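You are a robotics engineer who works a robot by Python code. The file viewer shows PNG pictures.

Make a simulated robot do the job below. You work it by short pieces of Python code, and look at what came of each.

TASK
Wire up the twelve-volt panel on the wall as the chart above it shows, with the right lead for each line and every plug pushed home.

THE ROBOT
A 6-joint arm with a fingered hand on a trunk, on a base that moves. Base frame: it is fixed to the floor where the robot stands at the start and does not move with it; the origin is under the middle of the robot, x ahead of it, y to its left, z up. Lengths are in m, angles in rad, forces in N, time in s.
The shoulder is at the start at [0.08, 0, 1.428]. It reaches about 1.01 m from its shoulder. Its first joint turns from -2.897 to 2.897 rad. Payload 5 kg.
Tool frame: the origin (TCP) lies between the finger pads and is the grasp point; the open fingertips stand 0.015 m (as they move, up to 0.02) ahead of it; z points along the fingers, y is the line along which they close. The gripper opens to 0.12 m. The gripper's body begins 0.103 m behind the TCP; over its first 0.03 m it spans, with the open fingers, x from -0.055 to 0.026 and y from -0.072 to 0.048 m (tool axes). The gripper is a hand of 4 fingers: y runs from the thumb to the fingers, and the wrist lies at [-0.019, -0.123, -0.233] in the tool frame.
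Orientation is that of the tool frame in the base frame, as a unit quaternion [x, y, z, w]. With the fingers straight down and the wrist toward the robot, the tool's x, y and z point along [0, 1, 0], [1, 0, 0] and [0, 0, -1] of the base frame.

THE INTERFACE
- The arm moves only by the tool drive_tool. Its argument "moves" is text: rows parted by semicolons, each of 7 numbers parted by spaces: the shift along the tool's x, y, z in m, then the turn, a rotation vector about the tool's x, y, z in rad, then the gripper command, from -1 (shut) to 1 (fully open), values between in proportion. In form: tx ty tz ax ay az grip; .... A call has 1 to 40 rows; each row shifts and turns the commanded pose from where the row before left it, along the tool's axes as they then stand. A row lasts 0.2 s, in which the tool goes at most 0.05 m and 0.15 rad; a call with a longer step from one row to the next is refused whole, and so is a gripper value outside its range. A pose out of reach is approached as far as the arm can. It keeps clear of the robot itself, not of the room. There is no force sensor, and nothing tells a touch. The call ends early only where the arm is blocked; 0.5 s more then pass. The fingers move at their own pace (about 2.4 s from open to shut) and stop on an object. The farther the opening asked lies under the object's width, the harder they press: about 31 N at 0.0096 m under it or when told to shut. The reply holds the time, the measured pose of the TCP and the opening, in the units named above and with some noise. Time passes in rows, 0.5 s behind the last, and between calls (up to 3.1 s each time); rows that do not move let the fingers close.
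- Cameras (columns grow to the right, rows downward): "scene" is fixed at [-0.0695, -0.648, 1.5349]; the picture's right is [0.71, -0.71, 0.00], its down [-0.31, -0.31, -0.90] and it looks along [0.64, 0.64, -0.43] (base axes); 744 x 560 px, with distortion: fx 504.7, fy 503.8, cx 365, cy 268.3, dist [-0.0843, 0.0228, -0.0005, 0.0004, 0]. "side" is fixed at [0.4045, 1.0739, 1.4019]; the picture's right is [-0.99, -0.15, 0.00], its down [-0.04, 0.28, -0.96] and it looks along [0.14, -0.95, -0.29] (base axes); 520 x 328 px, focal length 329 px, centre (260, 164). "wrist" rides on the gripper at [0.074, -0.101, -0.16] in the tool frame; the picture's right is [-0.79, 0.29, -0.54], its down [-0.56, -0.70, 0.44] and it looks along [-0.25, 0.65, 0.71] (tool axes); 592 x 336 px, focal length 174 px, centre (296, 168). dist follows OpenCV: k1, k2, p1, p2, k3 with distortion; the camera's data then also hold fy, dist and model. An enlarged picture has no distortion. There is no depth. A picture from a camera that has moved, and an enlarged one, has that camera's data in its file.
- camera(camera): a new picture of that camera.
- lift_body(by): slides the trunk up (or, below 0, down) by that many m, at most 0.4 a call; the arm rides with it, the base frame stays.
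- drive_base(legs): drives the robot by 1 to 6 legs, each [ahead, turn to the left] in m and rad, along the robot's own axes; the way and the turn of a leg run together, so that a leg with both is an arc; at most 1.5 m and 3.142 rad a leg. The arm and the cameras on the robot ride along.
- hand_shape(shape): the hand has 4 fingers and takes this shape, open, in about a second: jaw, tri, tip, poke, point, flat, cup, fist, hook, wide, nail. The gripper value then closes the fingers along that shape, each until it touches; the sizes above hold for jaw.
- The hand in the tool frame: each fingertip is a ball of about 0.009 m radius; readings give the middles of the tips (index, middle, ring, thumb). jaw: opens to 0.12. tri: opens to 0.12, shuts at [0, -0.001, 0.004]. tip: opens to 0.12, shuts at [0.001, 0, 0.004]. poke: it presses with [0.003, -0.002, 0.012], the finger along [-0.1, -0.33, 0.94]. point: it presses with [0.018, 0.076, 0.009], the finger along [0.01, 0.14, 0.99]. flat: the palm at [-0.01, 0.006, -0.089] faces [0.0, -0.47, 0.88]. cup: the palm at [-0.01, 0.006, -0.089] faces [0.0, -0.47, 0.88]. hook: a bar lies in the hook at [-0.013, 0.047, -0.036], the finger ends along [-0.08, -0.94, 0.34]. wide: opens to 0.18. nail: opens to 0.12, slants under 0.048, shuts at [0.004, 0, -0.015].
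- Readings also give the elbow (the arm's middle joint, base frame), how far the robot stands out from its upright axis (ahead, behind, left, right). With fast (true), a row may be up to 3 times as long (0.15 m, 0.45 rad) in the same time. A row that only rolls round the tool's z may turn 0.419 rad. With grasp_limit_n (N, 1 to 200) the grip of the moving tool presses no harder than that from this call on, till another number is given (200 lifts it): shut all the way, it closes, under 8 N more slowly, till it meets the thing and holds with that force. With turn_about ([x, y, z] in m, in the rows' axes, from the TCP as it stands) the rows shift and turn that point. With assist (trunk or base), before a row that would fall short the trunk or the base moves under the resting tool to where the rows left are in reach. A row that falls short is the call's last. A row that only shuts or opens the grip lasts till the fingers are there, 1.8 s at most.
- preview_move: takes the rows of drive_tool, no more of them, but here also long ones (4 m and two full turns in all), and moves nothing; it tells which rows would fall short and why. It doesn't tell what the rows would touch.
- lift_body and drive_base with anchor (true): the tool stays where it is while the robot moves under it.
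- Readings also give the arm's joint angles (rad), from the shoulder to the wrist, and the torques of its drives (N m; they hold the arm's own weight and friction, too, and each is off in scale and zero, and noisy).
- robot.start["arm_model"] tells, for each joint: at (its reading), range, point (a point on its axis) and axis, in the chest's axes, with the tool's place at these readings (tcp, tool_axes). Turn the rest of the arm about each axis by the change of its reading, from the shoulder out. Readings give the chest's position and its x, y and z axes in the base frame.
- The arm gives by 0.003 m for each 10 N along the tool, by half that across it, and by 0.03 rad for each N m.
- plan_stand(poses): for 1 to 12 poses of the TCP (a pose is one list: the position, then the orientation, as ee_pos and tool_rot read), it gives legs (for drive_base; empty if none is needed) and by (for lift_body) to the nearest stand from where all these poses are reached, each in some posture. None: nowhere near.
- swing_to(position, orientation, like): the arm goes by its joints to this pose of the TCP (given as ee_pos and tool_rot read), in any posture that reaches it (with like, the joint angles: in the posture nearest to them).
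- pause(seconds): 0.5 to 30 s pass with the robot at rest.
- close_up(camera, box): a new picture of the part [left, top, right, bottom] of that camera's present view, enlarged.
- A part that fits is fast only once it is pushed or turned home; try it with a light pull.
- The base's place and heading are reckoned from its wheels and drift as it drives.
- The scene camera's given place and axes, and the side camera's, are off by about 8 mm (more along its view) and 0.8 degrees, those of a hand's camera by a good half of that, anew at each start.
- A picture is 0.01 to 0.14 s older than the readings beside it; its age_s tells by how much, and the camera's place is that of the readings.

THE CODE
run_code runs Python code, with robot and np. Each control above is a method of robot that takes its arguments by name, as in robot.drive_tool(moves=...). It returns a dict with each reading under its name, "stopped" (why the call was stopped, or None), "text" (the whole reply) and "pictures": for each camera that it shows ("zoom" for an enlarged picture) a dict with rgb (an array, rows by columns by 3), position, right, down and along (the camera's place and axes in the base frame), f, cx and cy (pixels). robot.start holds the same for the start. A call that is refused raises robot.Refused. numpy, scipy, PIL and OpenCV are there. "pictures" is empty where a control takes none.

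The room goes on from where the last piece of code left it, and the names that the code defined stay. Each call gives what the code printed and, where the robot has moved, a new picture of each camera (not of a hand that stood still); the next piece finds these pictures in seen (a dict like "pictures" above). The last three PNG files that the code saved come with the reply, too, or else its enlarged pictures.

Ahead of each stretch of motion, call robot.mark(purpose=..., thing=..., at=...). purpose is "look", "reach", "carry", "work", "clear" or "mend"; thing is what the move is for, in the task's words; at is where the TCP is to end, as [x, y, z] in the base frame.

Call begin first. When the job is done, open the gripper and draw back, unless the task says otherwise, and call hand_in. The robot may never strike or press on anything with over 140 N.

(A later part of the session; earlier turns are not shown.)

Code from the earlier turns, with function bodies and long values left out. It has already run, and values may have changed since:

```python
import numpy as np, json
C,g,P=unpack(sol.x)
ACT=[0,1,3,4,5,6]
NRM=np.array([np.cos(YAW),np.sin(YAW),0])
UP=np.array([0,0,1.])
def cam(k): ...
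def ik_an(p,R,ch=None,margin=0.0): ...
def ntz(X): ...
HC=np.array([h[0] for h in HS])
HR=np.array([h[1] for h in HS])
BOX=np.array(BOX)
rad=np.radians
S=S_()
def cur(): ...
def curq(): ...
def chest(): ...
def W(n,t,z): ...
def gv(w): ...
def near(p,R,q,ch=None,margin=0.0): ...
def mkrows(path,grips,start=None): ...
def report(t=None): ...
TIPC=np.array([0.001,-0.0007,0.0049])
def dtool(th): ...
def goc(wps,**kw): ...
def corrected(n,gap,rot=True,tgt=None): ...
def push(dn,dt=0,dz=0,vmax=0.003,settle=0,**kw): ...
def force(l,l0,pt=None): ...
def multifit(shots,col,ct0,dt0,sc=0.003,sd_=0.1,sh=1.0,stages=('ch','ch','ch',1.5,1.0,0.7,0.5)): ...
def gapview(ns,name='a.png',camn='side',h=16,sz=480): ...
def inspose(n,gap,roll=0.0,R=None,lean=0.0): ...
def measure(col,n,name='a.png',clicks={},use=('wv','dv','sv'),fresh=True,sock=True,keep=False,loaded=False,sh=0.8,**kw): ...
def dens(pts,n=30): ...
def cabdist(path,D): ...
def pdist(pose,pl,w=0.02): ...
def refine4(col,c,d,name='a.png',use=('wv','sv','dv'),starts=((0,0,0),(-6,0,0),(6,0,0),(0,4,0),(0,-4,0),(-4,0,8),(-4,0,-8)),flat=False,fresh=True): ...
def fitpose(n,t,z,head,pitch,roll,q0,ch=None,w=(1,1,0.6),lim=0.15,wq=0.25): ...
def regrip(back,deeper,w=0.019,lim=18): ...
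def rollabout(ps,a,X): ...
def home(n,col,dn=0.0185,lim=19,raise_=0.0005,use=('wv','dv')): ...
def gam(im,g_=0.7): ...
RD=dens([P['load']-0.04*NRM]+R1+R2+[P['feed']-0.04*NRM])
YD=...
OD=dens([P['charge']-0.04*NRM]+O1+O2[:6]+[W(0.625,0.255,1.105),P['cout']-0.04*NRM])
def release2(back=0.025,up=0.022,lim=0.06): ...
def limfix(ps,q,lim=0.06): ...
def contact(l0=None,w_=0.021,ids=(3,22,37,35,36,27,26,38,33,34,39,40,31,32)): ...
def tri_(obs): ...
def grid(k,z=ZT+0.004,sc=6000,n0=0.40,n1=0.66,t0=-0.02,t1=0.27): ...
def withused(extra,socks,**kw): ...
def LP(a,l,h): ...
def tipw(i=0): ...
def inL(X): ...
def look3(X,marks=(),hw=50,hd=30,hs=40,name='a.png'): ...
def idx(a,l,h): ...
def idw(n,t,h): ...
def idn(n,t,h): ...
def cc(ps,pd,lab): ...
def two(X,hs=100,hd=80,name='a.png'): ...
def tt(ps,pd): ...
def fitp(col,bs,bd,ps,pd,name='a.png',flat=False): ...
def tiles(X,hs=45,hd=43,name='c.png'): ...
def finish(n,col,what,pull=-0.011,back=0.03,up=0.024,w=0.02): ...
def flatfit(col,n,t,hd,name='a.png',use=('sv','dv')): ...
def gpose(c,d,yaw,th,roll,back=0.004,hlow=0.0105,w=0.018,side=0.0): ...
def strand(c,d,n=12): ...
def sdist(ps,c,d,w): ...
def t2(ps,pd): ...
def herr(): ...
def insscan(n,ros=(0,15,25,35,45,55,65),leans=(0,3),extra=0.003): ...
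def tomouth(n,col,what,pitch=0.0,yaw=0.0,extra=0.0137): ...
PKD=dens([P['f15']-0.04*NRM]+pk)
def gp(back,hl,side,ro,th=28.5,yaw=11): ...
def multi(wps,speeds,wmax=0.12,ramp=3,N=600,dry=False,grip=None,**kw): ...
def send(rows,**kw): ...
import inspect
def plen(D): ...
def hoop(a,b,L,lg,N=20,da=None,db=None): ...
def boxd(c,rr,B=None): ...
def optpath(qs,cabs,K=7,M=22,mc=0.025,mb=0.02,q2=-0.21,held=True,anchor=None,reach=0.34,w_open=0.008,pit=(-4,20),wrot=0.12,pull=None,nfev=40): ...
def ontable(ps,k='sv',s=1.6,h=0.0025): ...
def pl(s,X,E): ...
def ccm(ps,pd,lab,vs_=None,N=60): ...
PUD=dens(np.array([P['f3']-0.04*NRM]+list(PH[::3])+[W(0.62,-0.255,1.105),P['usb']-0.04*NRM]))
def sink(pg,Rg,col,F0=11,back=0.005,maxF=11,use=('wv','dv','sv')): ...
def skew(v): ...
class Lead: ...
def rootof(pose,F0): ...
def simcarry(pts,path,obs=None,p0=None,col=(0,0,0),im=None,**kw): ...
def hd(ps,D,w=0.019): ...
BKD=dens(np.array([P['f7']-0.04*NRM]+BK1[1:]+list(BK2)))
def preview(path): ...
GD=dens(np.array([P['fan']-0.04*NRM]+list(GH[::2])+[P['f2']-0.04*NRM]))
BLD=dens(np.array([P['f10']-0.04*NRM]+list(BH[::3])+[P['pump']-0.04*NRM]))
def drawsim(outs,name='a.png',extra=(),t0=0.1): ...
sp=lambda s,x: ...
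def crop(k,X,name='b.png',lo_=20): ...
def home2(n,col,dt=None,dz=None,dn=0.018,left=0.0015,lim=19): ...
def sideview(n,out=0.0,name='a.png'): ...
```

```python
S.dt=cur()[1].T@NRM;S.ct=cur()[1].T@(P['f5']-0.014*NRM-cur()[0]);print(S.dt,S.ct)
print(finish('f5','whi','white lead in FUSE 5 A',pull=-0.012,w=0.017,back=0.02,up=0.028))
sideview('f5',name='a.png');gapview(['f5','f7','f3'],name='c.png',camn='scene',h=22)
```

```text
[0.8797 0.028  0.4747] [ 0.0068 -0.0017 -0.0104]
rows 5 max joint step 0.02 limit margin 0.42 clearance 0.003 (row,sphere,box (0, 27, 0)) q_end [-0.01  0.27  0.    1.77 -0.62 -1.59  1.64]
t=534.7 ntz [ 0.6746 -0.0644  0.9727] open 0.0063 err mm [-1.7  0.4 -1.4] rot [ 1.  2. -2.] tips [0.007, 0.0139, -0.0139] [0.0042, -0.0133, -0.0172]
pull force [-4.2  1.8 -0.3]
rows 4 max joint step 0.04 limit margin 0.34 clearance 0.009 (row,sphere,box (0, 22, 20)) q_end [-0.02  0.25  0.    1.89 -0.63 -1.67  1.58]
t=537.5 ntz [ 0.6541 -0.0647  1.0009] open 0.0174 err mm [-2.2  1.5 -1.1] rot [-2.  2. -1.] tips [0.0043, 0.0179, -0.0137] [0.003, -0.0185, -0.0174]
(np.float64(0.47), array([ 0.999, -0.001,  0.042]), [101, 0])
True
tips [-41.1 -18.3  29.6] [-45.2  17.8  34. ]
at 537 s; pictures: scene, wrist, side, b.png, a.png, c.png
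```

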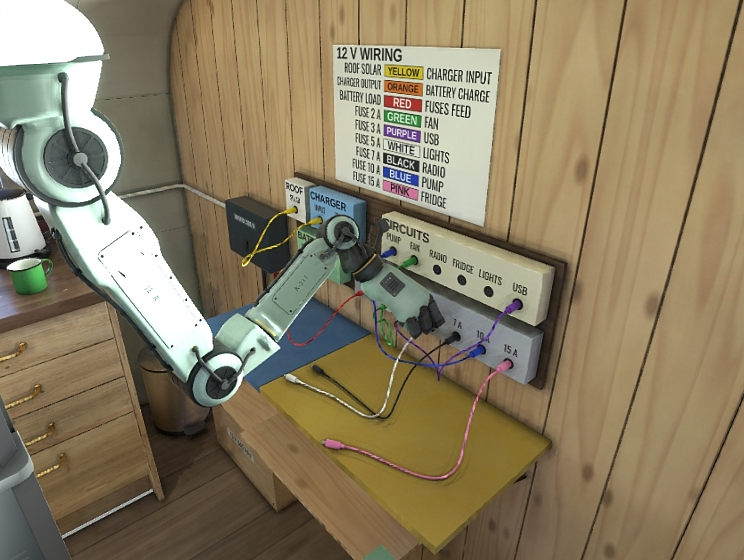

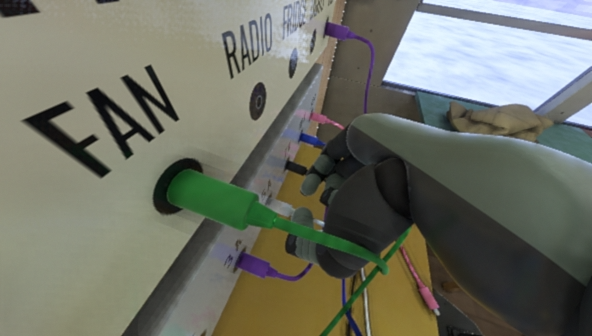

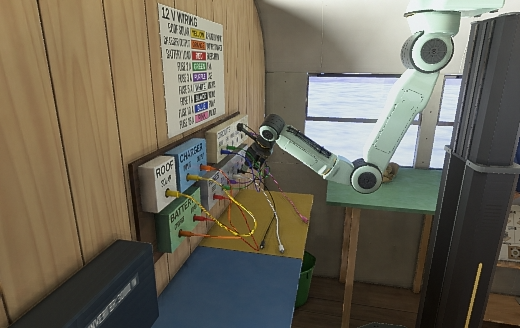

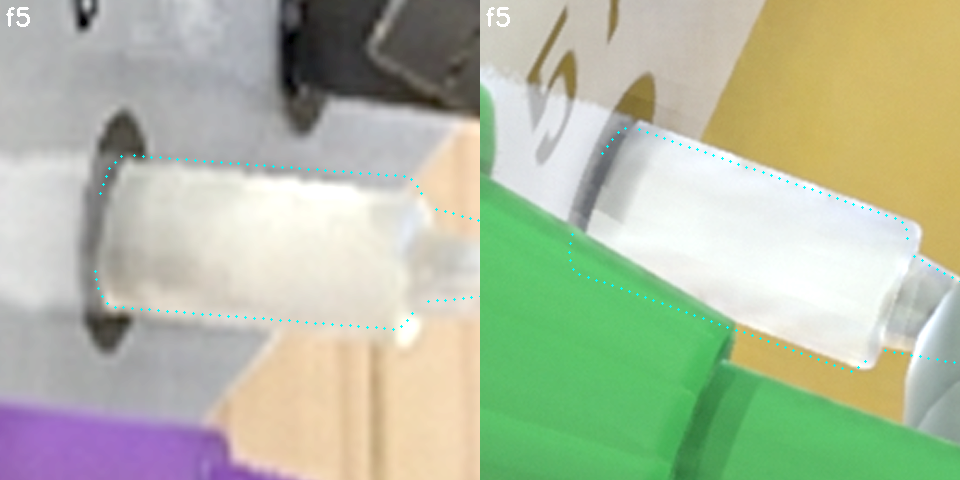

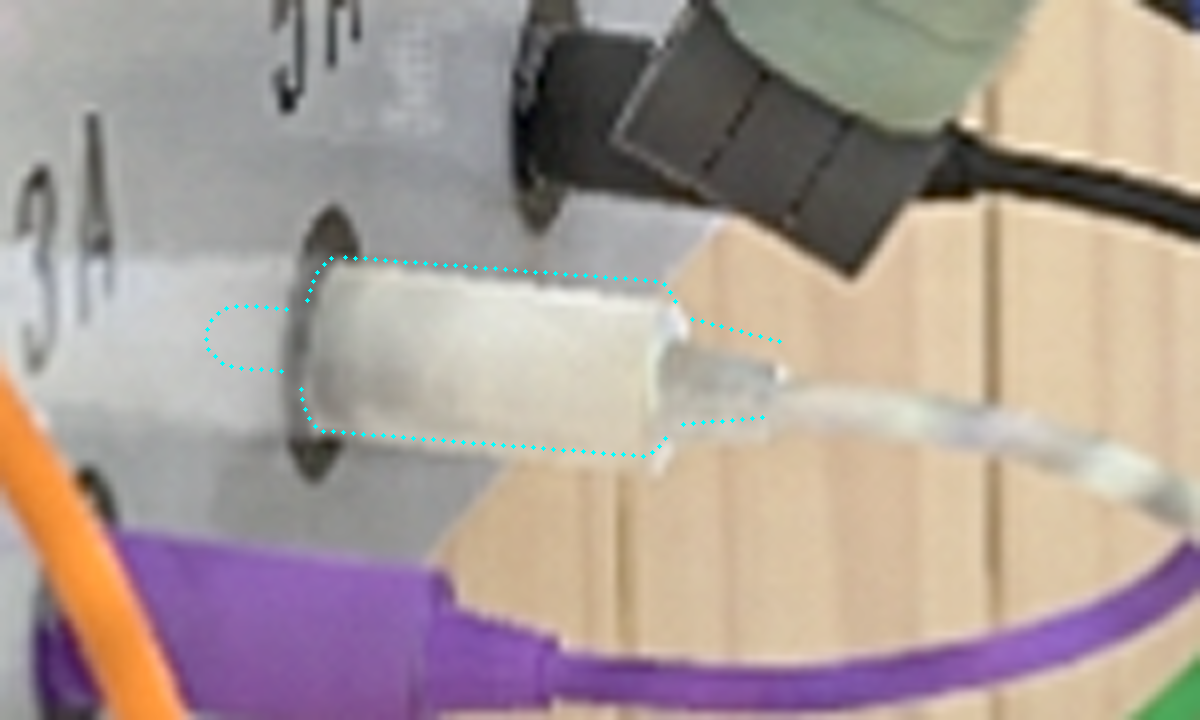

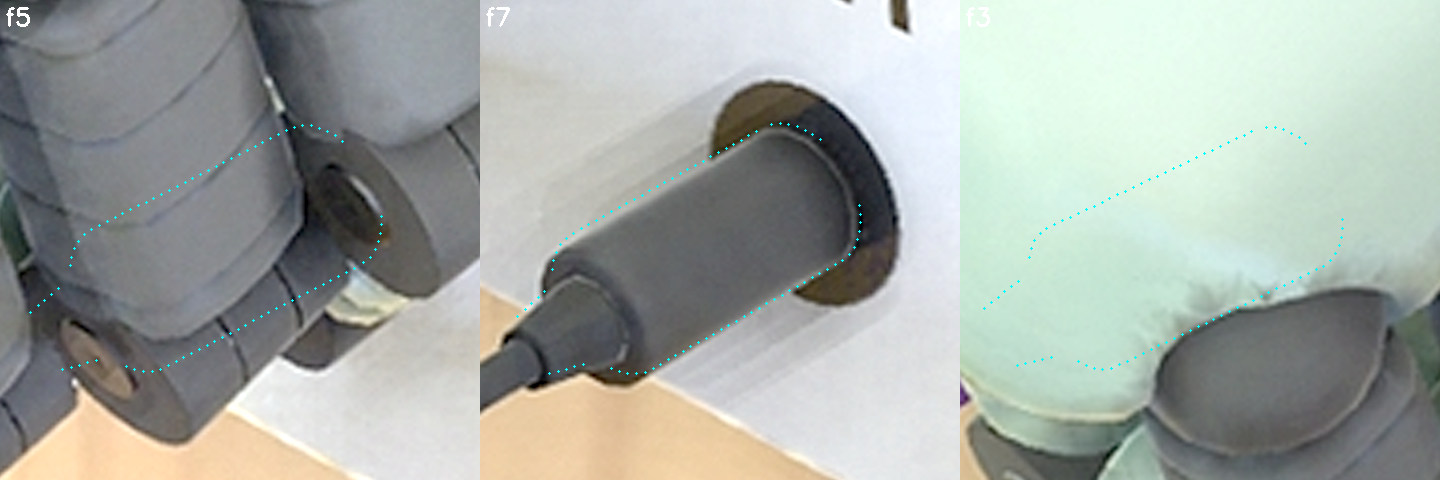

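```python
two(W(0.53,0.0,0.89),hs=110,hd=80);vs=[cam('sv'),cam('dv')]
```

```text
at 537 s; pictures: a.png, b.png
```

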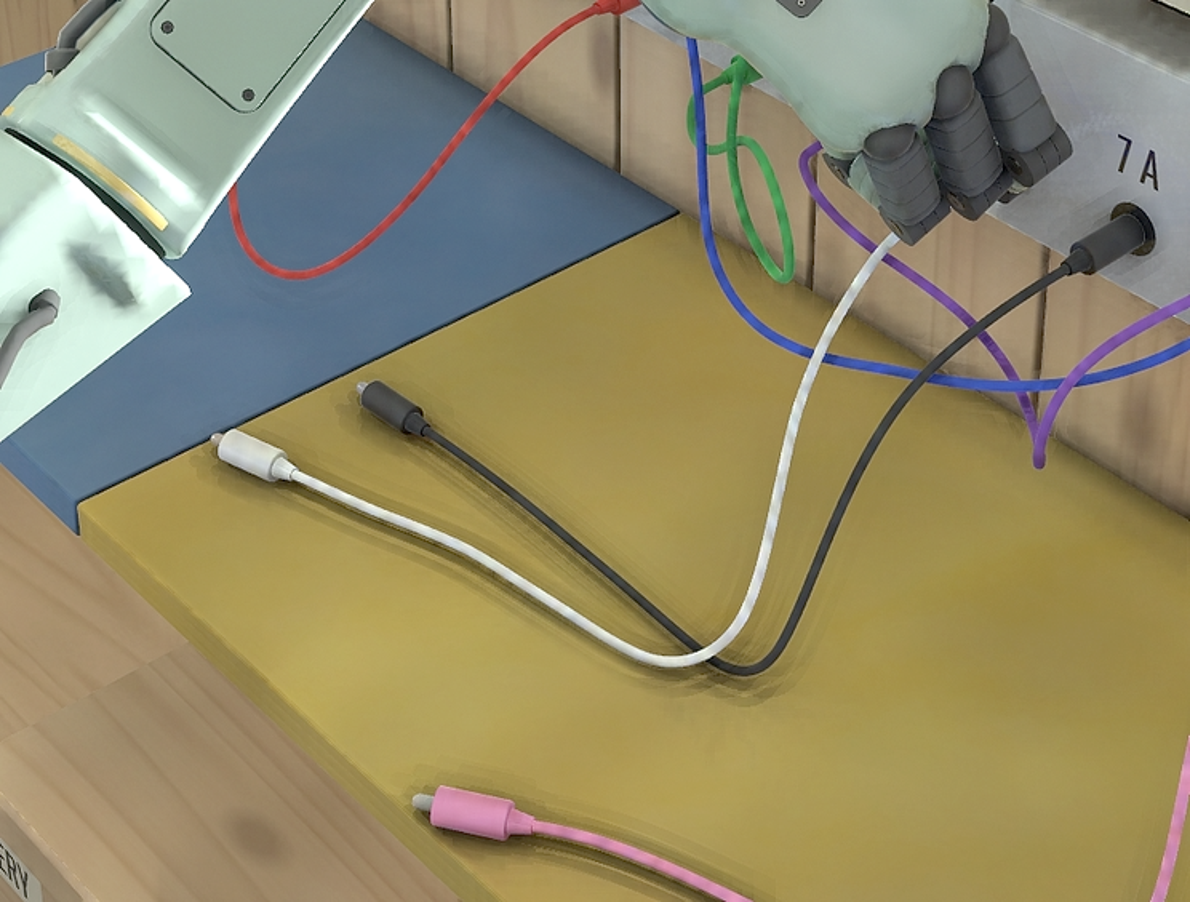

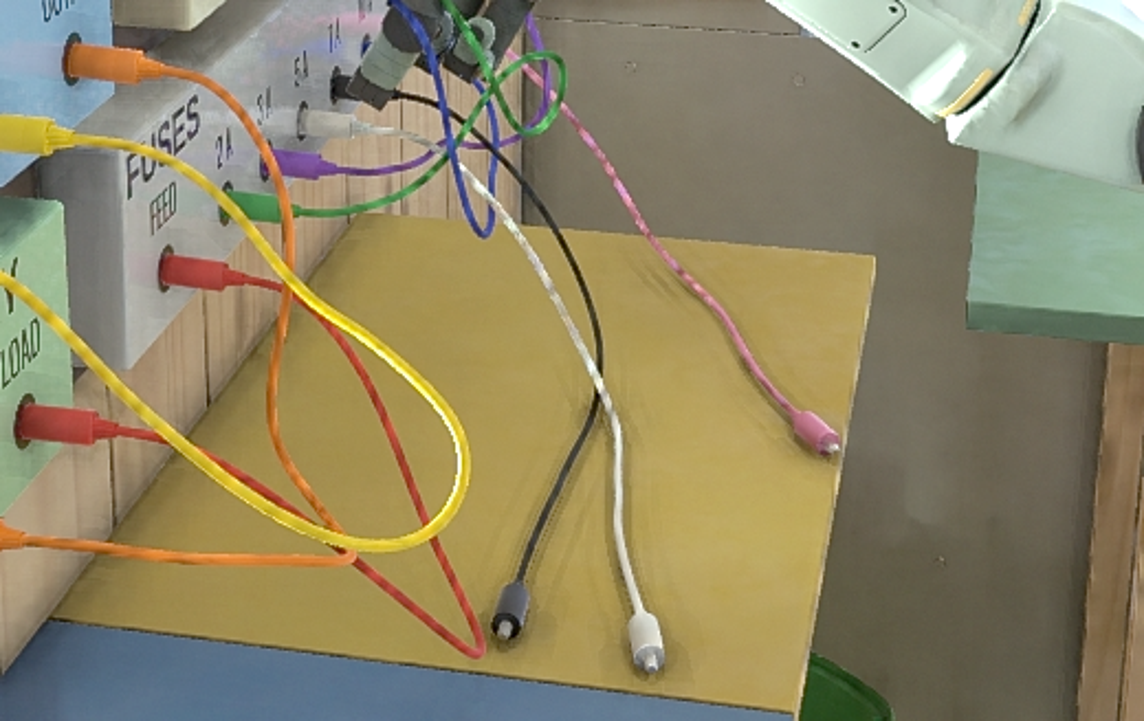

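```python
WH1=ccm([(895,238),(850,295),(815,365),(790,440),(772,520),(755,595),(728,638),(690,660),(645,655),(580,620),(510,577),(450,543),(380,513),(297,475)],[(375,129),(410,136),(450,160),(490,198),(525,245),(560,305),(590,365),(610,410),(618,460),(618,520),(628,570),(640,612)],'whi')
WHD=dens(np.array([P['f5']-0.04*NRM]+list(WH1[::3])))
cw,dw=flatfit('whi',*ntz(ontable([(252,454)],h=0.007)[0])[:2],106,name='c.png')
ck2,dk2=flatfit('bla',*ntz(ontable([(390,405)],h=0.007)[0])[:2],88,name='b.png')
for th in (24,27,30):
  for yaw in (0,-8):
    ps=gpose(cw,dw,yaw,th,-1,back=0.005,hlow=0.0098,w=0.02);sol=[q for q in ik_an(*ps,chest(),0.05) if q[5]<0]
    print(th,yaw,sol[0][ACT].round(2),near(ps[0]+0.02*UP,ps[1],sol[0])[ACT].round(2),pdist(ps,(ck2,dk2)),hd(ps,BKD),cabdist([ps],RD))
```

```text
whi len 0.421 maxerr 0.0216 [[643, -58, 978], [621, -66, 975], [596, -66, 956], [575, -70, 929], [558, -75, 899], [543, -81, 866], [527, -75, 839], [514, -45, 821], [506, -5, 824], [499, 39, 825], [488, 81, 827], [475, 124, 827]]
at [0.4657 0.1558 0.8266] moved [-0.5 -1.6  0.1] heading 101.5 pitch 0.2 n [107, 64] wrist offs [-0. -0.]
at [0.4356 0.2054 0.8265] moved [-0.8 -0.2  0. ] heading 86.0 pitch 0.0 n [0, 2] wrist offs [0. 0.]
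24 0 [ 0.05 -0.21  1.86  0.55 -1.09 -0.23] [ 0.05 -0.21  1.91  0.54 -1.14 -0.19] (25.9, 36) (21.2, 30) [0.05]
24 -8 [-0.01 -0.25  1.89  0.44 -0.99 -0.03] [-0.01 -0.26  1.95  0.43 -1.04 -0.01] (23.2, 36) (24.4, 33) [0.056]
27 0 [ 0.08 -0.2   1.83  0.62 -1.1  -0.26] [ 0.08 -0.21  1.89  0.6  -1.15 -0.22] (25.9, 36) (19.8, 30) [0.051]
27 -8 [ 0.03 -0.25  1.87  0.52 -0.99 -0.08] [ 0.03 -0.25  1.93  0.5  -1.05 -0.04] (23.2, 36) (23.6, 33) [0.057]
30 0 [ 0.11 -0.2   1.81  0.68 -1.12 -0.28] [ 0.11 -0.2   1.87  0.66 -1.16 -0.24] (25.9, 36) (18.7, 30) [0.052]
30 -8 [ 0.06 -0.25  1.85  0.59 -1.   -0.12] [ 0.06 -0.25  1.91  0.57 -1.05 -0.08] (23.3, 36) (22.8, 33) [0.058]
at 537 s; pictures: c.png, b.png
```

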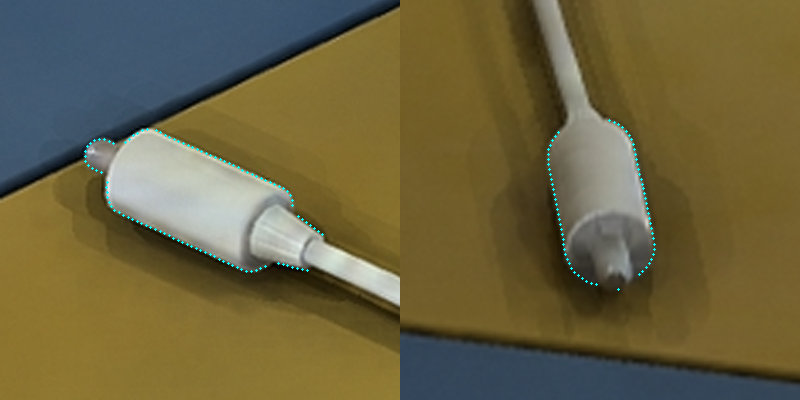

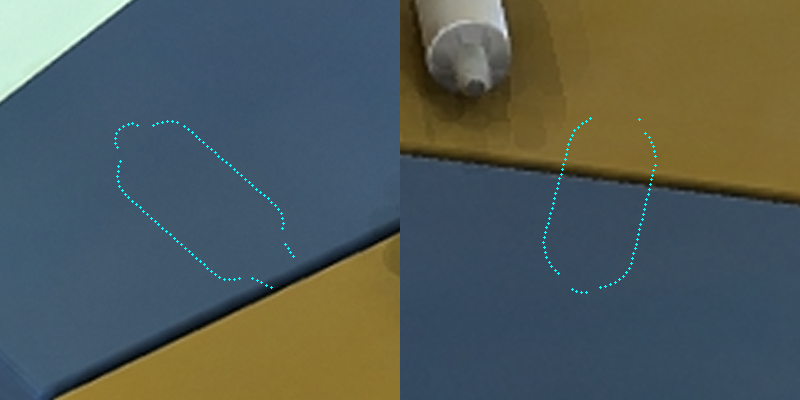

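```python
ck2,dk2=flatfit('bla',0.5313,0.1436,89,name='b.png')
S.th=rad(27);S.dt=dtool(S.th);S.ct=TIPC+0.005*S.dt+0.005*np.array([-np.sin(S.th),0,np.cos(S.th)])
pg,Rg=gpose(cw,dw,4,27,-1,back=0.005,hlow=0.0098,w=0.02);A=(pg+0.02*UP,Rg);qA=[q for q in ik_an(*A,chest(),0.05) if q[5]<0][0];print(qA.round(2),pdist((pg,Rg),(ck2,dk2)))
q=curq();qs=[q]
for vv in [(0.60,-0.08,1.07,3,0,10),(0.52,-0.03,1.08,25,0,5),(0.48,0.06,1.0,60,0,0),(0.465,0.12,0.91,90,0,0)]:
    q,_=fitpose(*vv,q);qs.append(q)
CAB=[GD,RD,OD,YD,PUD,BLD,PKD,BKD,WHD]
v=optpath(qs+[qA],CAB,held=False,w_open=0.02,mc=0.027,K=9,M=28,q2=-0.2)
```

```text
at [0.5313 0.1436 0.8265] moved [0. 0. 0.] heading 89.4 pitch 0.0 n [86, 69] wrist offs [-0.  0.]
[ 0.1  -0.18  0.    1.87  0.64 -1.2  -0.29] (9.1, 33)
[-0.02  0.25  1.9  -0.63 -1.67  1.58] [ 0.655 -0.064  1.012] head -2 pitch 1 roll 3 cab -4(18) box 21(35)
[ 0.08  0.23  1.97 -0.49 -1.67  1.46] [ 0.648 -0.085  1.021] head 2 pitch 1 roll 6 cab 16(19) box 30(27)
[ 0.15  0.2   2.05 -0.38 -1.66  1.33] [ 0.635 -0.095  1.033] head 8 pitch 2 roll 8 cab 31(21) box 42(35)
[ 0.19  0.16  2.15 -0.29 -1.64  1.19] [ 0.617 -0.092  1.047] head 15 pitch 3 roll 7 cab 26(22) box 62(35)
[ 0.21  0.1   2.25 -0.21 -1.62  1.06] [ 0.596 -0.079  1.058] head 23 pitch 4 roll 4 cab 27(37) box 78(25)
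[ 0.21  0.04  2.33 -0.15 -1.58  0.93] [ 0.575 -0.06   1.064] head 32 pitch 3 roll 1 cab 29(36) box 92(25)
[ 0.21 -0.03  2.39 -0.08 -1.55  0.79] [ 0.553 -0.037  1.064] head 40 pitch 2 roll -2 cab 27(35) box 99(27)
[ 0.2  -0.09  2.42 -0.01 -1.51  0.66] [ 0.533 -0.013  1.054] head 49 pitch -1 roll -3 cab 27(27) box 97(25)
[ 0.18 -0.14  2.42  0.07 -1.48  0.53] [0.516 0.012 1.035] head 58 pitch -3 roll -4 cab 28(25) box 102(25)
[ 0.17 -0.17  2.39  0.15 -1.44  0.4 ] [0.502 0.037 1.009] head 66 pitch -4 roll -3 cab 32(25) box 109(25)
[ 0.16 -0.19  2.32  0.25 -1.41  0.27] [0.493 0.061 0.98 ] head 75 pitch -5 roll -1 cab 45(25) box 106(25)
[ 0.15 -0.2   2.23  0.34 -1.37  0.13] [0.485 0.085 0.947] head 84 pitch -5 roll -0 cab 52(16) box 107(25)
[ 0.14 -0.2   2.12  0.44 -1.32 -0.01] [0.478 0.109 0.913] head 92 pitch -4 roll 0 cab 56(16) box 89(35)
[ 0.12 -0.19  2.    0.54 -1.26 -0.15] [0.472 0.133 0.879] head 99 pitch -2 roll 0 cab 51(35) box 55(35)
[ 0.1  -0.18  1.87  0.64 -1.2  -0.29] [0.465 0.156 0.844] head 105 pitch -0 roll -1 cab 22(32) box 21(35)
at 537 s; pictures: b.png
```

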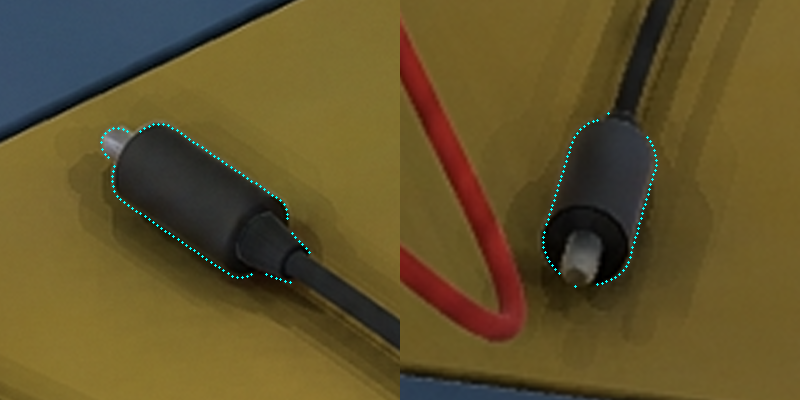

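```python
path=multi(v+[A],lambda s,x:0.02 if s<0.25 else 0.03,wmax=0.13,dry=True);t_=preview(path);assert 'every row is in reach' in t_
robot.mark(purpose='reach',thing='white lead: second plug',at=pg.round(3).tolist())
path=multi(v+[A],lambda s,x:0.02 if s<0.25 else 0.03,wmax=0.13,grip=[gv(0.017)]*4+[gv(0.0205)]*60)
c1,d1=refine4('whi',cw,dw,use=('wv','dv'),flat=True,starts=((0,0,0),(2,0,0),(-2,0,0),(0,1.5,0),(0,-1.5,0)),name='c.png')
m=(tipw(0)+tipw(3))/2;print('along',(c1-m)@d1*1000,'lat',(c1-m)@np.cross(UP,d1)*1000)
```

```text
rows 20 max joint step 0.12 limit margin 0.14 clearance 0.026 (row,sphere,box (19, 27, 6)) q_end [ 0.1  -0.18  0.    1.87  0.64 -1.2  -0.29]
every row is in reach
fingertips at the last pose, as now bent (base frame): [[0.49, 0.127, 0.847], [0.477, 0.089, 0.877], [0.48, 0.065, 0.876], [0.455, 0.114, 0.849]]
rows 20 max joint step 0.12 limit margin 0.14 clearance 0.026 (row,sphere,box (19, 27, 6)) q_end [ 0.1  -0.18  0.    1.87  0.64 -1.2  -0.29]
t=541.9 ntz [0.4634 0.157  0.8327] open 0.0205 err mm [-2.9  2.3 -1.3] rot [-5.  8. -2.] tips [0.0038, 0.0198, -0.0141] [0.0021, -0.0204, -0.0174]
at [0.4657 0.1556 0.8265] moved [-0.  -0.2 -0.1] heading 101.0 pitch 0.1 n [96, 46] wrist offs [0.  0.3]
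along 2.4760071938075074 lat -1.9800303805492374
at 542 s; pictures: scene, wrist, side, c.png
```

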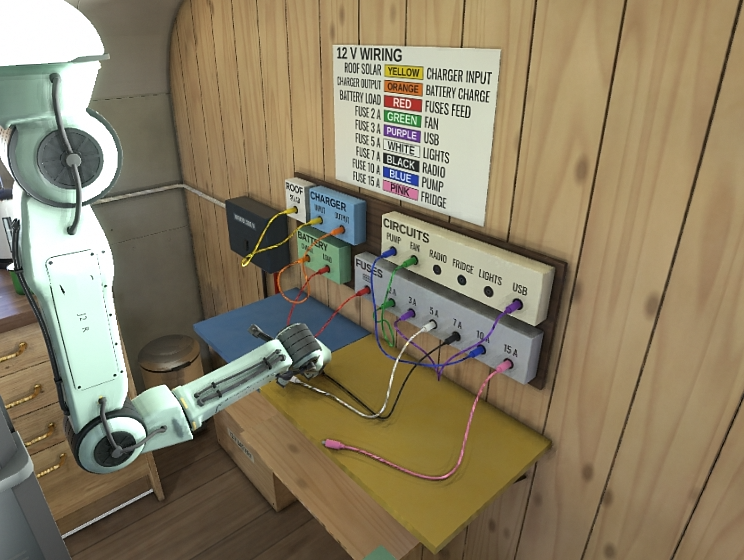

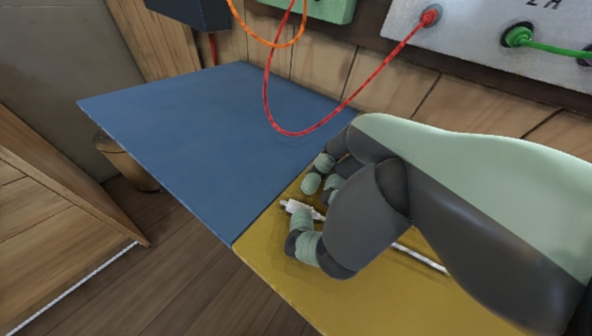

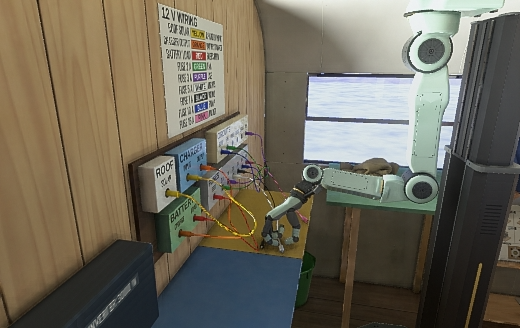

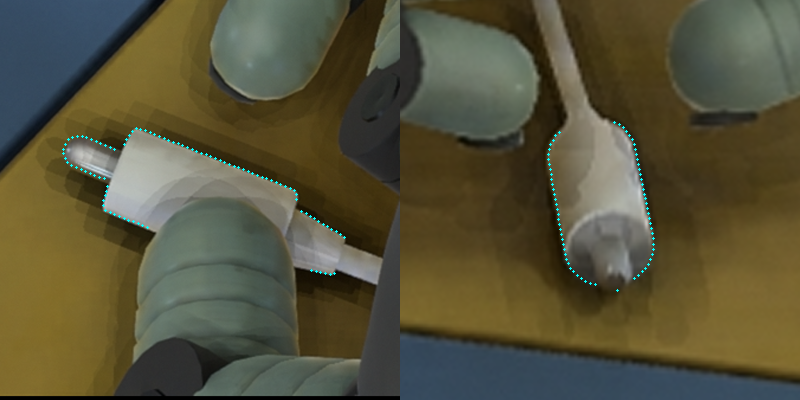

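```python
S.cmd=(S.cmd[0]+W(-0.0022,0.0018,0),S.cmd[1])
pg,Rg=gpose(c1,d1,3,27,-1,back=0.0058,hlow=0.0098,w=0.02)
f=sink(pg,Rg,'whi',use=('wv','dv'))
```

```text
rows 4 max joint step 0.02 limit margin 0.70 clearance 0.006 (row,sphere,box (3, 27, 6)) q_end [ 0.09 -0.19  0.    1.82  0.64 -1.14 -0.31]
t=542.9 ntz [0.4648 0.1533 0.814 ] open 0.0203 err mm [-1.7 -0.4  0. ] rot [-2.  5.  2.] tips [0.0038, 0.0198, -0.0141] [0.0021, -0.0204, -0.0174]
force [-0.  -0.3 -3.6] tips over axis [2.  3.7]
t=543.6 ntz [0.4655 0.1517 0.8156] open 0.0106 tips [0.005, 0.0126, -0.0137] [0.0035, -0.0164, -0.0162]
force [ 1.1  0.7 -5.1] tips over plug axis mm [3.7, 5.0]
others []
dir [-0.355  0.935  0.007] hand err [ 0.5  0.3 -0.2] n [91, 54] sd tip [0.18 0.7  0.5 ] tip-sock mm None
plug centre from tips mm: along 6.9 side -0.5 below 4.5 tips apart 29.1 tilt 26.5
at 544 s; pictures: scene, wrist, side, a.png
```

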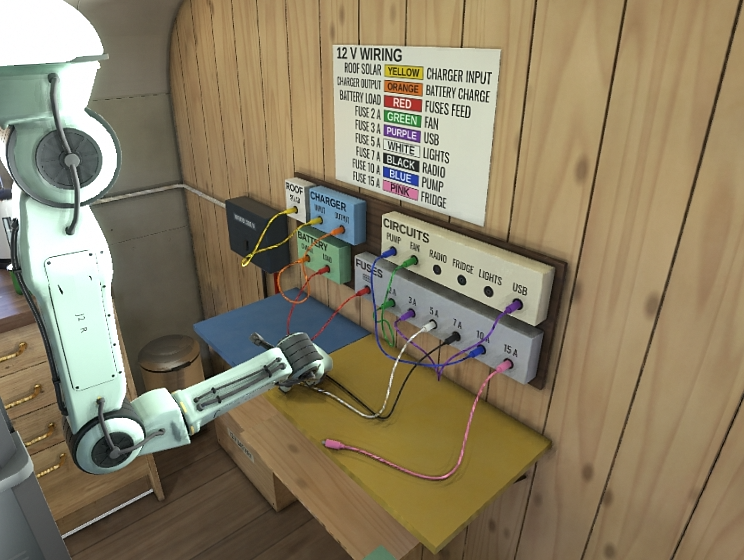

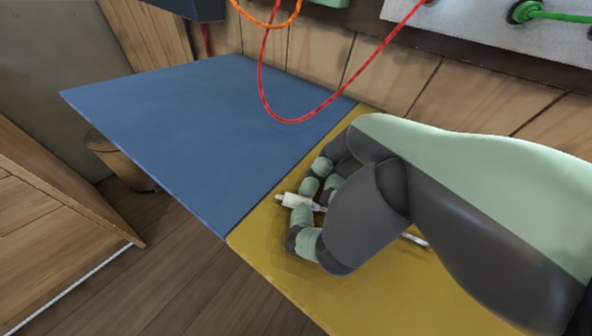

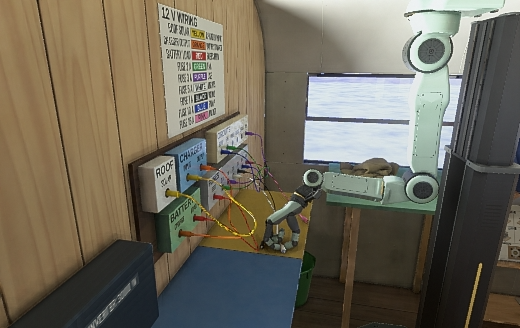

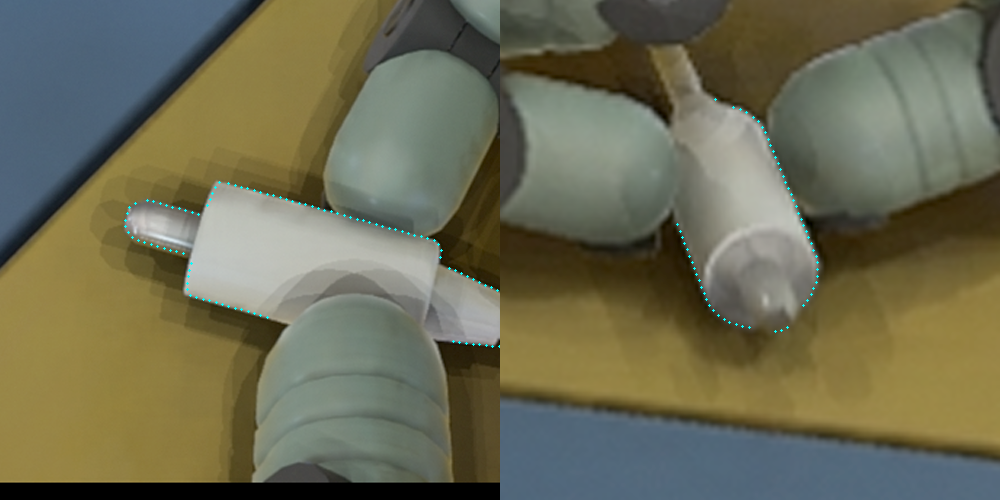

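```python
insscan('lights',ros=(-20,-10,-5,0,5,10))
B=inspose('lights',0.018,roll=rad(-5));B=(B[0]+0.002*UP,B[1]);qB=[q for q in ik_an(*B,chest(),0.05) if q[5]<0][0];print(qB.round(2))
q=curq();qs=[q]
for vv in [(0.465,0.12,0.92,88,5,0),(0.47,0.03,1.02,60,12,0),(0.49,-0.10,1.09,30,12,0),(0.57,-0.18,1.12,6,5,0)]:
    q,_=fitpose(*vv,q);qs.append(q)
an=P['f5']-0.04*NRM
def pl(s,X,E):
    pt=np.array([np.degrees(np.arcsin(e[3][2])) for e in E]);i=len(s)-2;dist=np.array([np.linalg.norm(e[2]-0.026*e[3]-an) for e in E])
    return np.r_[(pt-10*np.sin(np.pi*s))*0.01,(ntz(X[i])[1:]-ntz(X[-1])[1:])*15,np.maximum(0.19-dist,0)*6]
v=optpath(qs+[qB],[GD,RD,PUD,BLD,BKD],anchor=an,mc=0.035,reach=0.36,pull=pl,q2=-0.2,K=8,M=24)
```

```text
lights lean 0  | -20: 11(22,1) | -10: 11(22,1) | -5: 11(22,1) | 0: 10(25,36) | 5: 5(25,36) | 10: 1(25,36)
lights lean 3  | -20: 12(27,1) | -10: 12(27,1) | -5: 12(27,1) | 0: 8(25,36) | 5: 3(25,36) | 10: -2(25,36)
[ 0.19  0.4   0.    1.97 -0.7  -1.76  1.28]
[ 0.09 -0.18  1.82  0.64 -1.15 -0.3 ] [0.46  0.155 0.827] head 107 pitch 0 roll -1 cab 24(30) box 1(45)
[ 0.17 -0.2   1.94  0.57 -1.26 -0.1 ] [0.464 0.121 0.861] head 97 pitch 3 roll 4 cab 47(30) box 35(45)
[ 0.25 -0.2   2.05  0.51 -1.37  0.11] [0.467 0.088 0.896] head 85 pitch 5 roll 8 cab 57(16) box 67(30)
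[ 0.32 -0.2   2.16  0.45 -1.46  0.32] [0.47  0.054 0.93 ] head 73 pitch 7 roll 12 cab 53(8) box 98(30)
[ 0.38 -0.2   2.27  0.38 -1.52  0.52] [0.474 0.02  0.963] head 60 pitch 8 roll 14 cab 46(8) box 129(30)
[ 0.41 -0.19  2.36  0.29 -1.56  0.7 ] [ 0.479 -0.014  0.996] head 48 pitch 9 roll 14 cab 35(25) box 137(25)
[ 0.42 -0.16  2.43  0.18 -1.6   0.84] [ 0.488 -0.048  1.027] head 38 pitch 9 roll 12 cab 42(38) box 147(25)
[ 0.4  -0.11  2.46  0.04 -1.63  0.96] [ 0.502 -0.081  1.055] head 29 pitch 8 roll 9 cab 43(44) box 148(44)
[ 0.36 -0.03  2.46 -0.11 -1.67  1.04] [ 0.522 -0.112  1.078] head 22 pitch 8 roll 6 cab 60(44) box 144(44)
[ 0.32  0.07  2.4  -0.28 -1.7   1.1 ] [ 0.549 -0.139  1.097] head 15 pitch 7 roll 2 cab 84(22) box 115(25)
[ 0.26  0.18  2.3  -0.45 -1.73  1.15] [ 0.58  -0.162  1.111] head 8 pitch 5 roll -1 cab 62(25) box 86(25)
[ 0.22  0.29  2.15 -0.59 -1.75  1.21] [ 0.615 -0.18   1.117] head 2 pitch 3 roll -3 cab 40(38) box 54(38)
[ 0.19  0.4   1.97 -0.7  -1.76  1.28] [ 0.651 -0.193  1.116] head -4 pitch -0 roll -5 cab 27(38) box 18(44)
at 544 s; pictures: none, as the robot has not moved
```

```python
v0=[(S.cmd[0]+W(0,-0.004,0.011),S.cmd[1])]
path=multi(v0+v+[B],lambda s,x:0.021,dry=True);t_=preview(path);assert 'every row is in reach' in t_
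robot.mark(purpose='carry',thing='white lead: second plug to LIGHTS',at=B[0].round(3).tolist())
S.L0=S.log[-1]
rows=['0 0 0 0 0 0 -1']+mkrows(path,-1,S.cmd)
```

```text
rows 28 max joint step 0.09 limit margin 0.10 clearance 0.013 (row,sphere,box (0, 27, 6)) q_end [ 0.19  0.4   0.    1.97 -0.7  -1.76  1.28]
every row is in reach
fingertips at the last pose, as now bent (base frame): [[0.63, -0.25, 1.121], [0.599, -0.227, 1.15], [0.576, -0.22, 1.147], [0.63, -0.22, 1.119]]
at 544 s; pictures: scene, wrist, side
```

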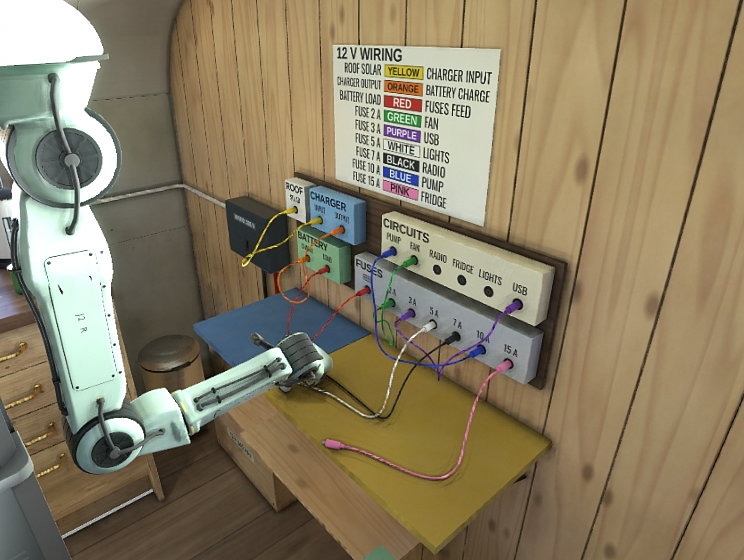

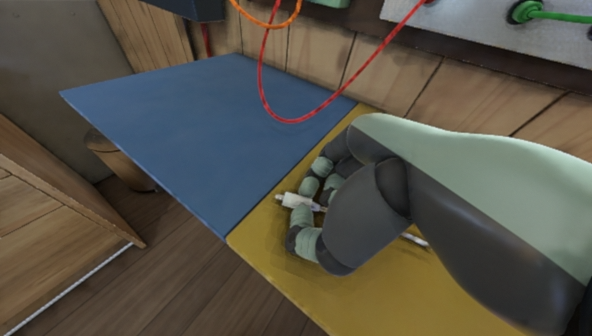

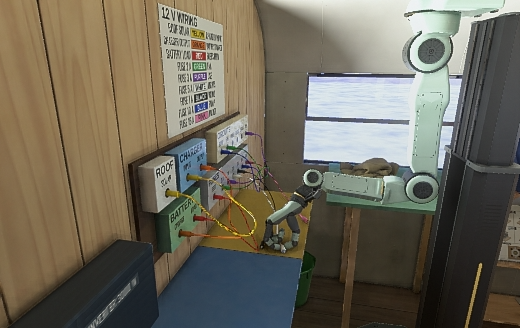

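```python
send(rows,grasp_limit_n=13);report(B)
f=measure('whi','lights')
xy=crop('dv',S.f['c']+0.02*S.f['d'],lo_=5)
```

```text
t=549.8 ntz [ 0.6489 -0.196   1.1036] open 0.0056 err mm [ 1.7  0.2 -2.2] rot [-5.  5.  2.] tips [0.0056, 0.0098, -0.0143] [0.0045, -0.0157, -0.0164]
landmark f15 [ 0.5 -0.7] [93]
landmark f10 [ 0.2 -0.9] [100]
landmark usb [ 1.3 -0.4] [102]
landmark f7 [ 0.3 -0.2] [101]
socket in wrist view (array([2.3, 3.7]), 0.93) others ['fridge', 'f15_p', 'f10_p', 'usb_p', 'f7_p']
dir [ 0.996 -0.069  0.053] hand err [ 0.8 -1.  -0.3] n [89, 34] sd tip [0.12 0.23 0.15] tip-sock mm [-15.7  -0.8   1. ]
plug centre from tips mm: along 6.2 side -1.5 below 5.8 tips apart 25.6 tilt 23.6
crop 193 115
at 550 s; pictures: scene, wrist, side, a.png, b.png
```

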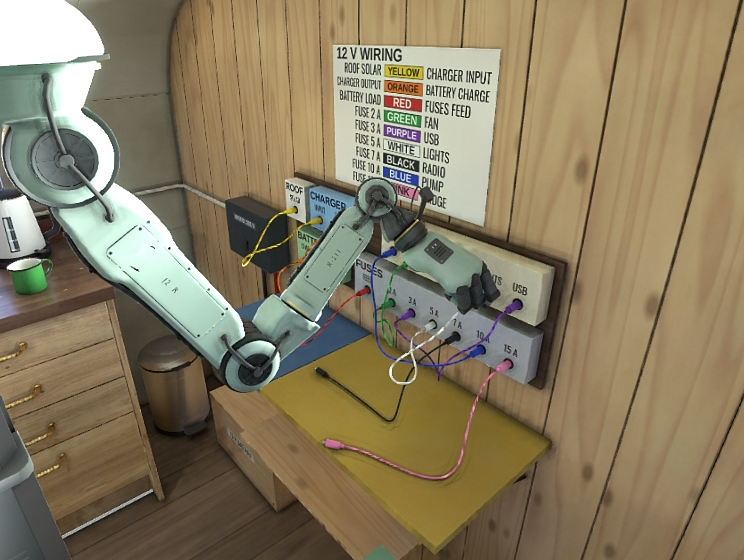

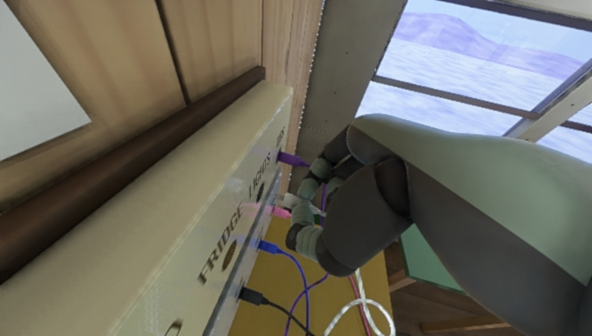

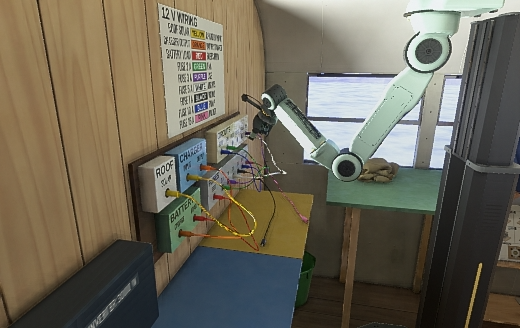

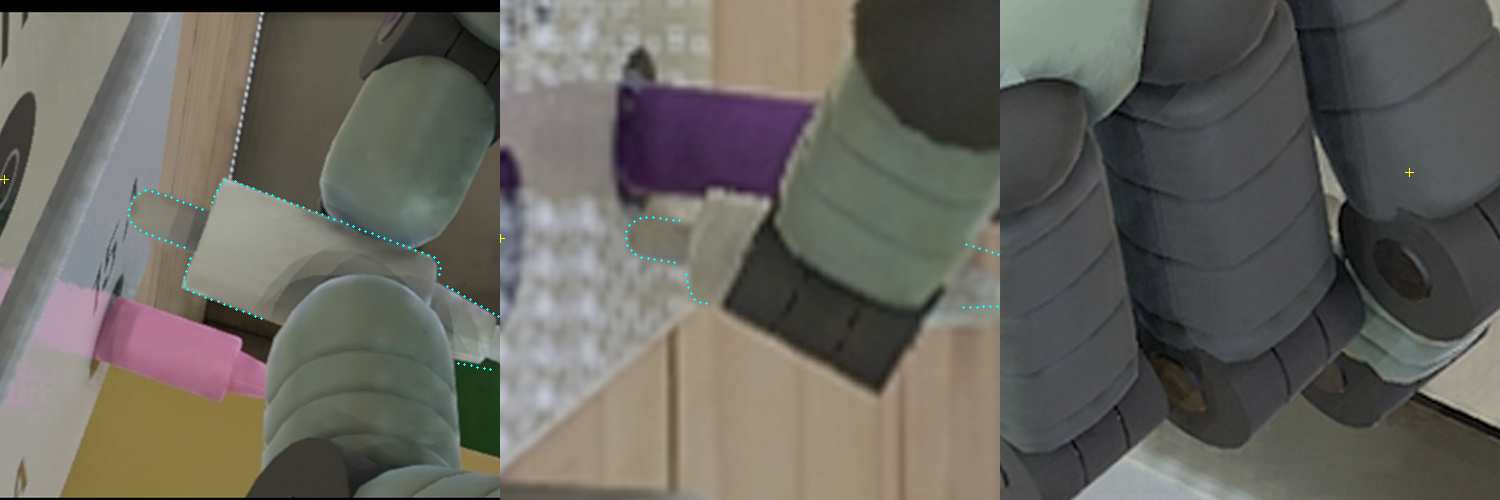

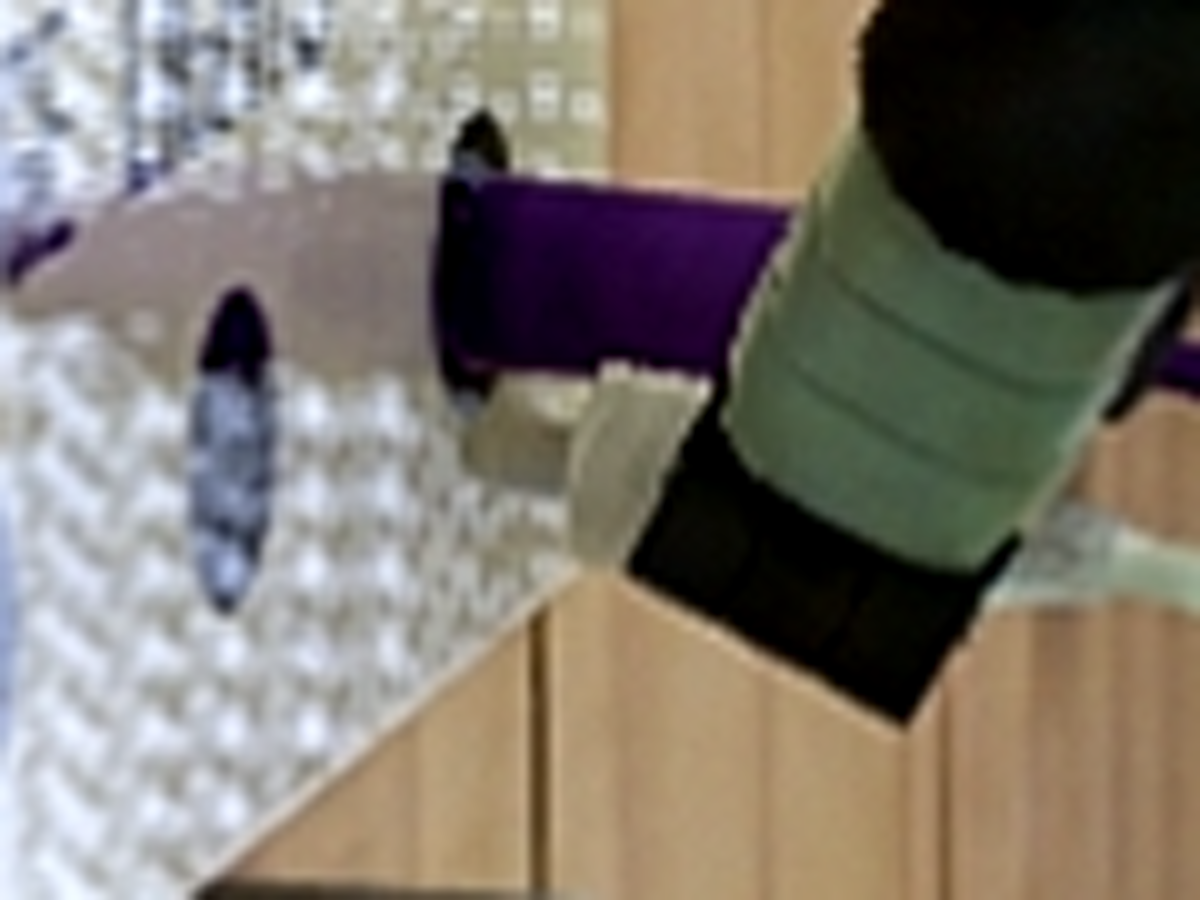

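```python
src=inspect.getsource(multifit)
src=src.replace("                    if (a,j) not in I: continue\n","                    if ('r',j) in s['clicks']:\n                        pm=v['f']/((c-v['position'])@v['along'])/1000;out.append((projN(v,cc-0.0243*d)[0]-s['clicks'][('r',j)])/pm/np.array([1.0,0.1]))\n                    if (a,j) not in I: continue\n")
exec(src,globals())
f=measure('whi','lights',fresh=False,clicks={1:xy+np.array([50.5,44.6]),('r',1):xy+np.array([111.5,55.5])})
```

```text
socket in wrist view (array([2.3, 3.7]), 0.93) others ['fridge', 'f15_p', 'f10_p', 'usb_p', 'f7_p']
dir [ 0.994 -0.031  0.107] hand err [ 0.7 -0.9 -0.2] n [89, 43] sd tip [0.11 0.22 0.13] tip-sock mm [-15.8  -0.7   1.2]
plug centre from tips mm: along 5.9 side -0.7 below 7.4 tips apart 25.6 tilt 20.3
at 550 s; pictures: a.png
```

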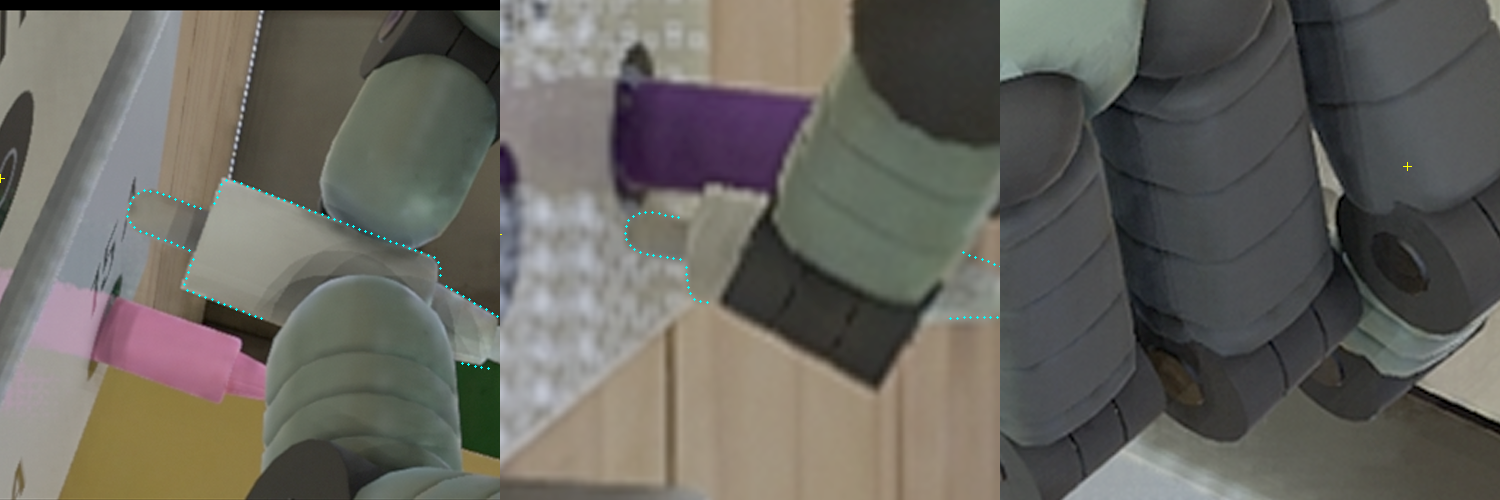

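```python
T=corrected('lights',0.002,tgt=NRM+np.tan(rad(0.5))*UP)
c_=T[0]+0.016*NRM+HC@T[1].T;D_=np.array([boxd(c_,HR,BOX[[i]]).min() for i in range(len(BOX))]);print([(int(i),round(D_[i]*1000,1),int(boxd(c_,HR,BOX[[i]]).argmin())) for i in np.argsort(D_)[:5]])
assert D_.min()>0.004
f=tomouth('lights','whi','white lead: push the plug into LIGHTS',pitch=0.5)
xy=crop('dv',S.f['c']+0.02*S.f['d'],lo_=5)
```

```text
[(1, np.float64(11.3), 27), (36, np.float64(19.5), 25), (37, np.float64(22.2), 33), (5, np.float64(38.9), 3), (4, np.float64(48.2), 27)]
q [ 0.19  0.47  0.    1.9  -0.71 -1.81  1.19] clear at home (np.float64(0.013587195482339285), (np.int64(27), np.int64(1)))
rows 2 max joint step 0.04 limit margin 0.19 clearance 0.021 (row,sphere,box (1, 27, 36)) q_end [ 0.19  0.47  0.    1.9  -0.71 -1.81  1.19]
t=550.6 ntz [ 0.6592 -0.1966  1.1078] open 0.0056 err mm [-1.2 -0.1  0.2] rot [-2. -0. -3.] tips [0.0056, 0.0098, -0.0143] [0.0045, -0.0157, -0.0164]
landmark f15 [ 1. -1.] [92]
landmark f10 [ 1.4 -1. ] [104]
landmark f7 [ 2.7 -0.4] [100]
socket in wrist view (array([7.1, 6.9]), 0.44) others ['f15_p', 'f10_p', 'f7_p']
dir [ 1.    -0.002  0.014] hand err [ 1.8 -0.9 -0.2] n [91, 43, 94, 46] sd tip [0.13 0.21 0.14] tip-sock mm [-2.  -0.7  1.5]
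plug centre from tips mm: along 6.0 side -0.5 below 7.7 tips apart 25.6 tilt 20.3
crop 186 119
at 551 s; pictures: scene, wrist, side, a.png, b.png
```

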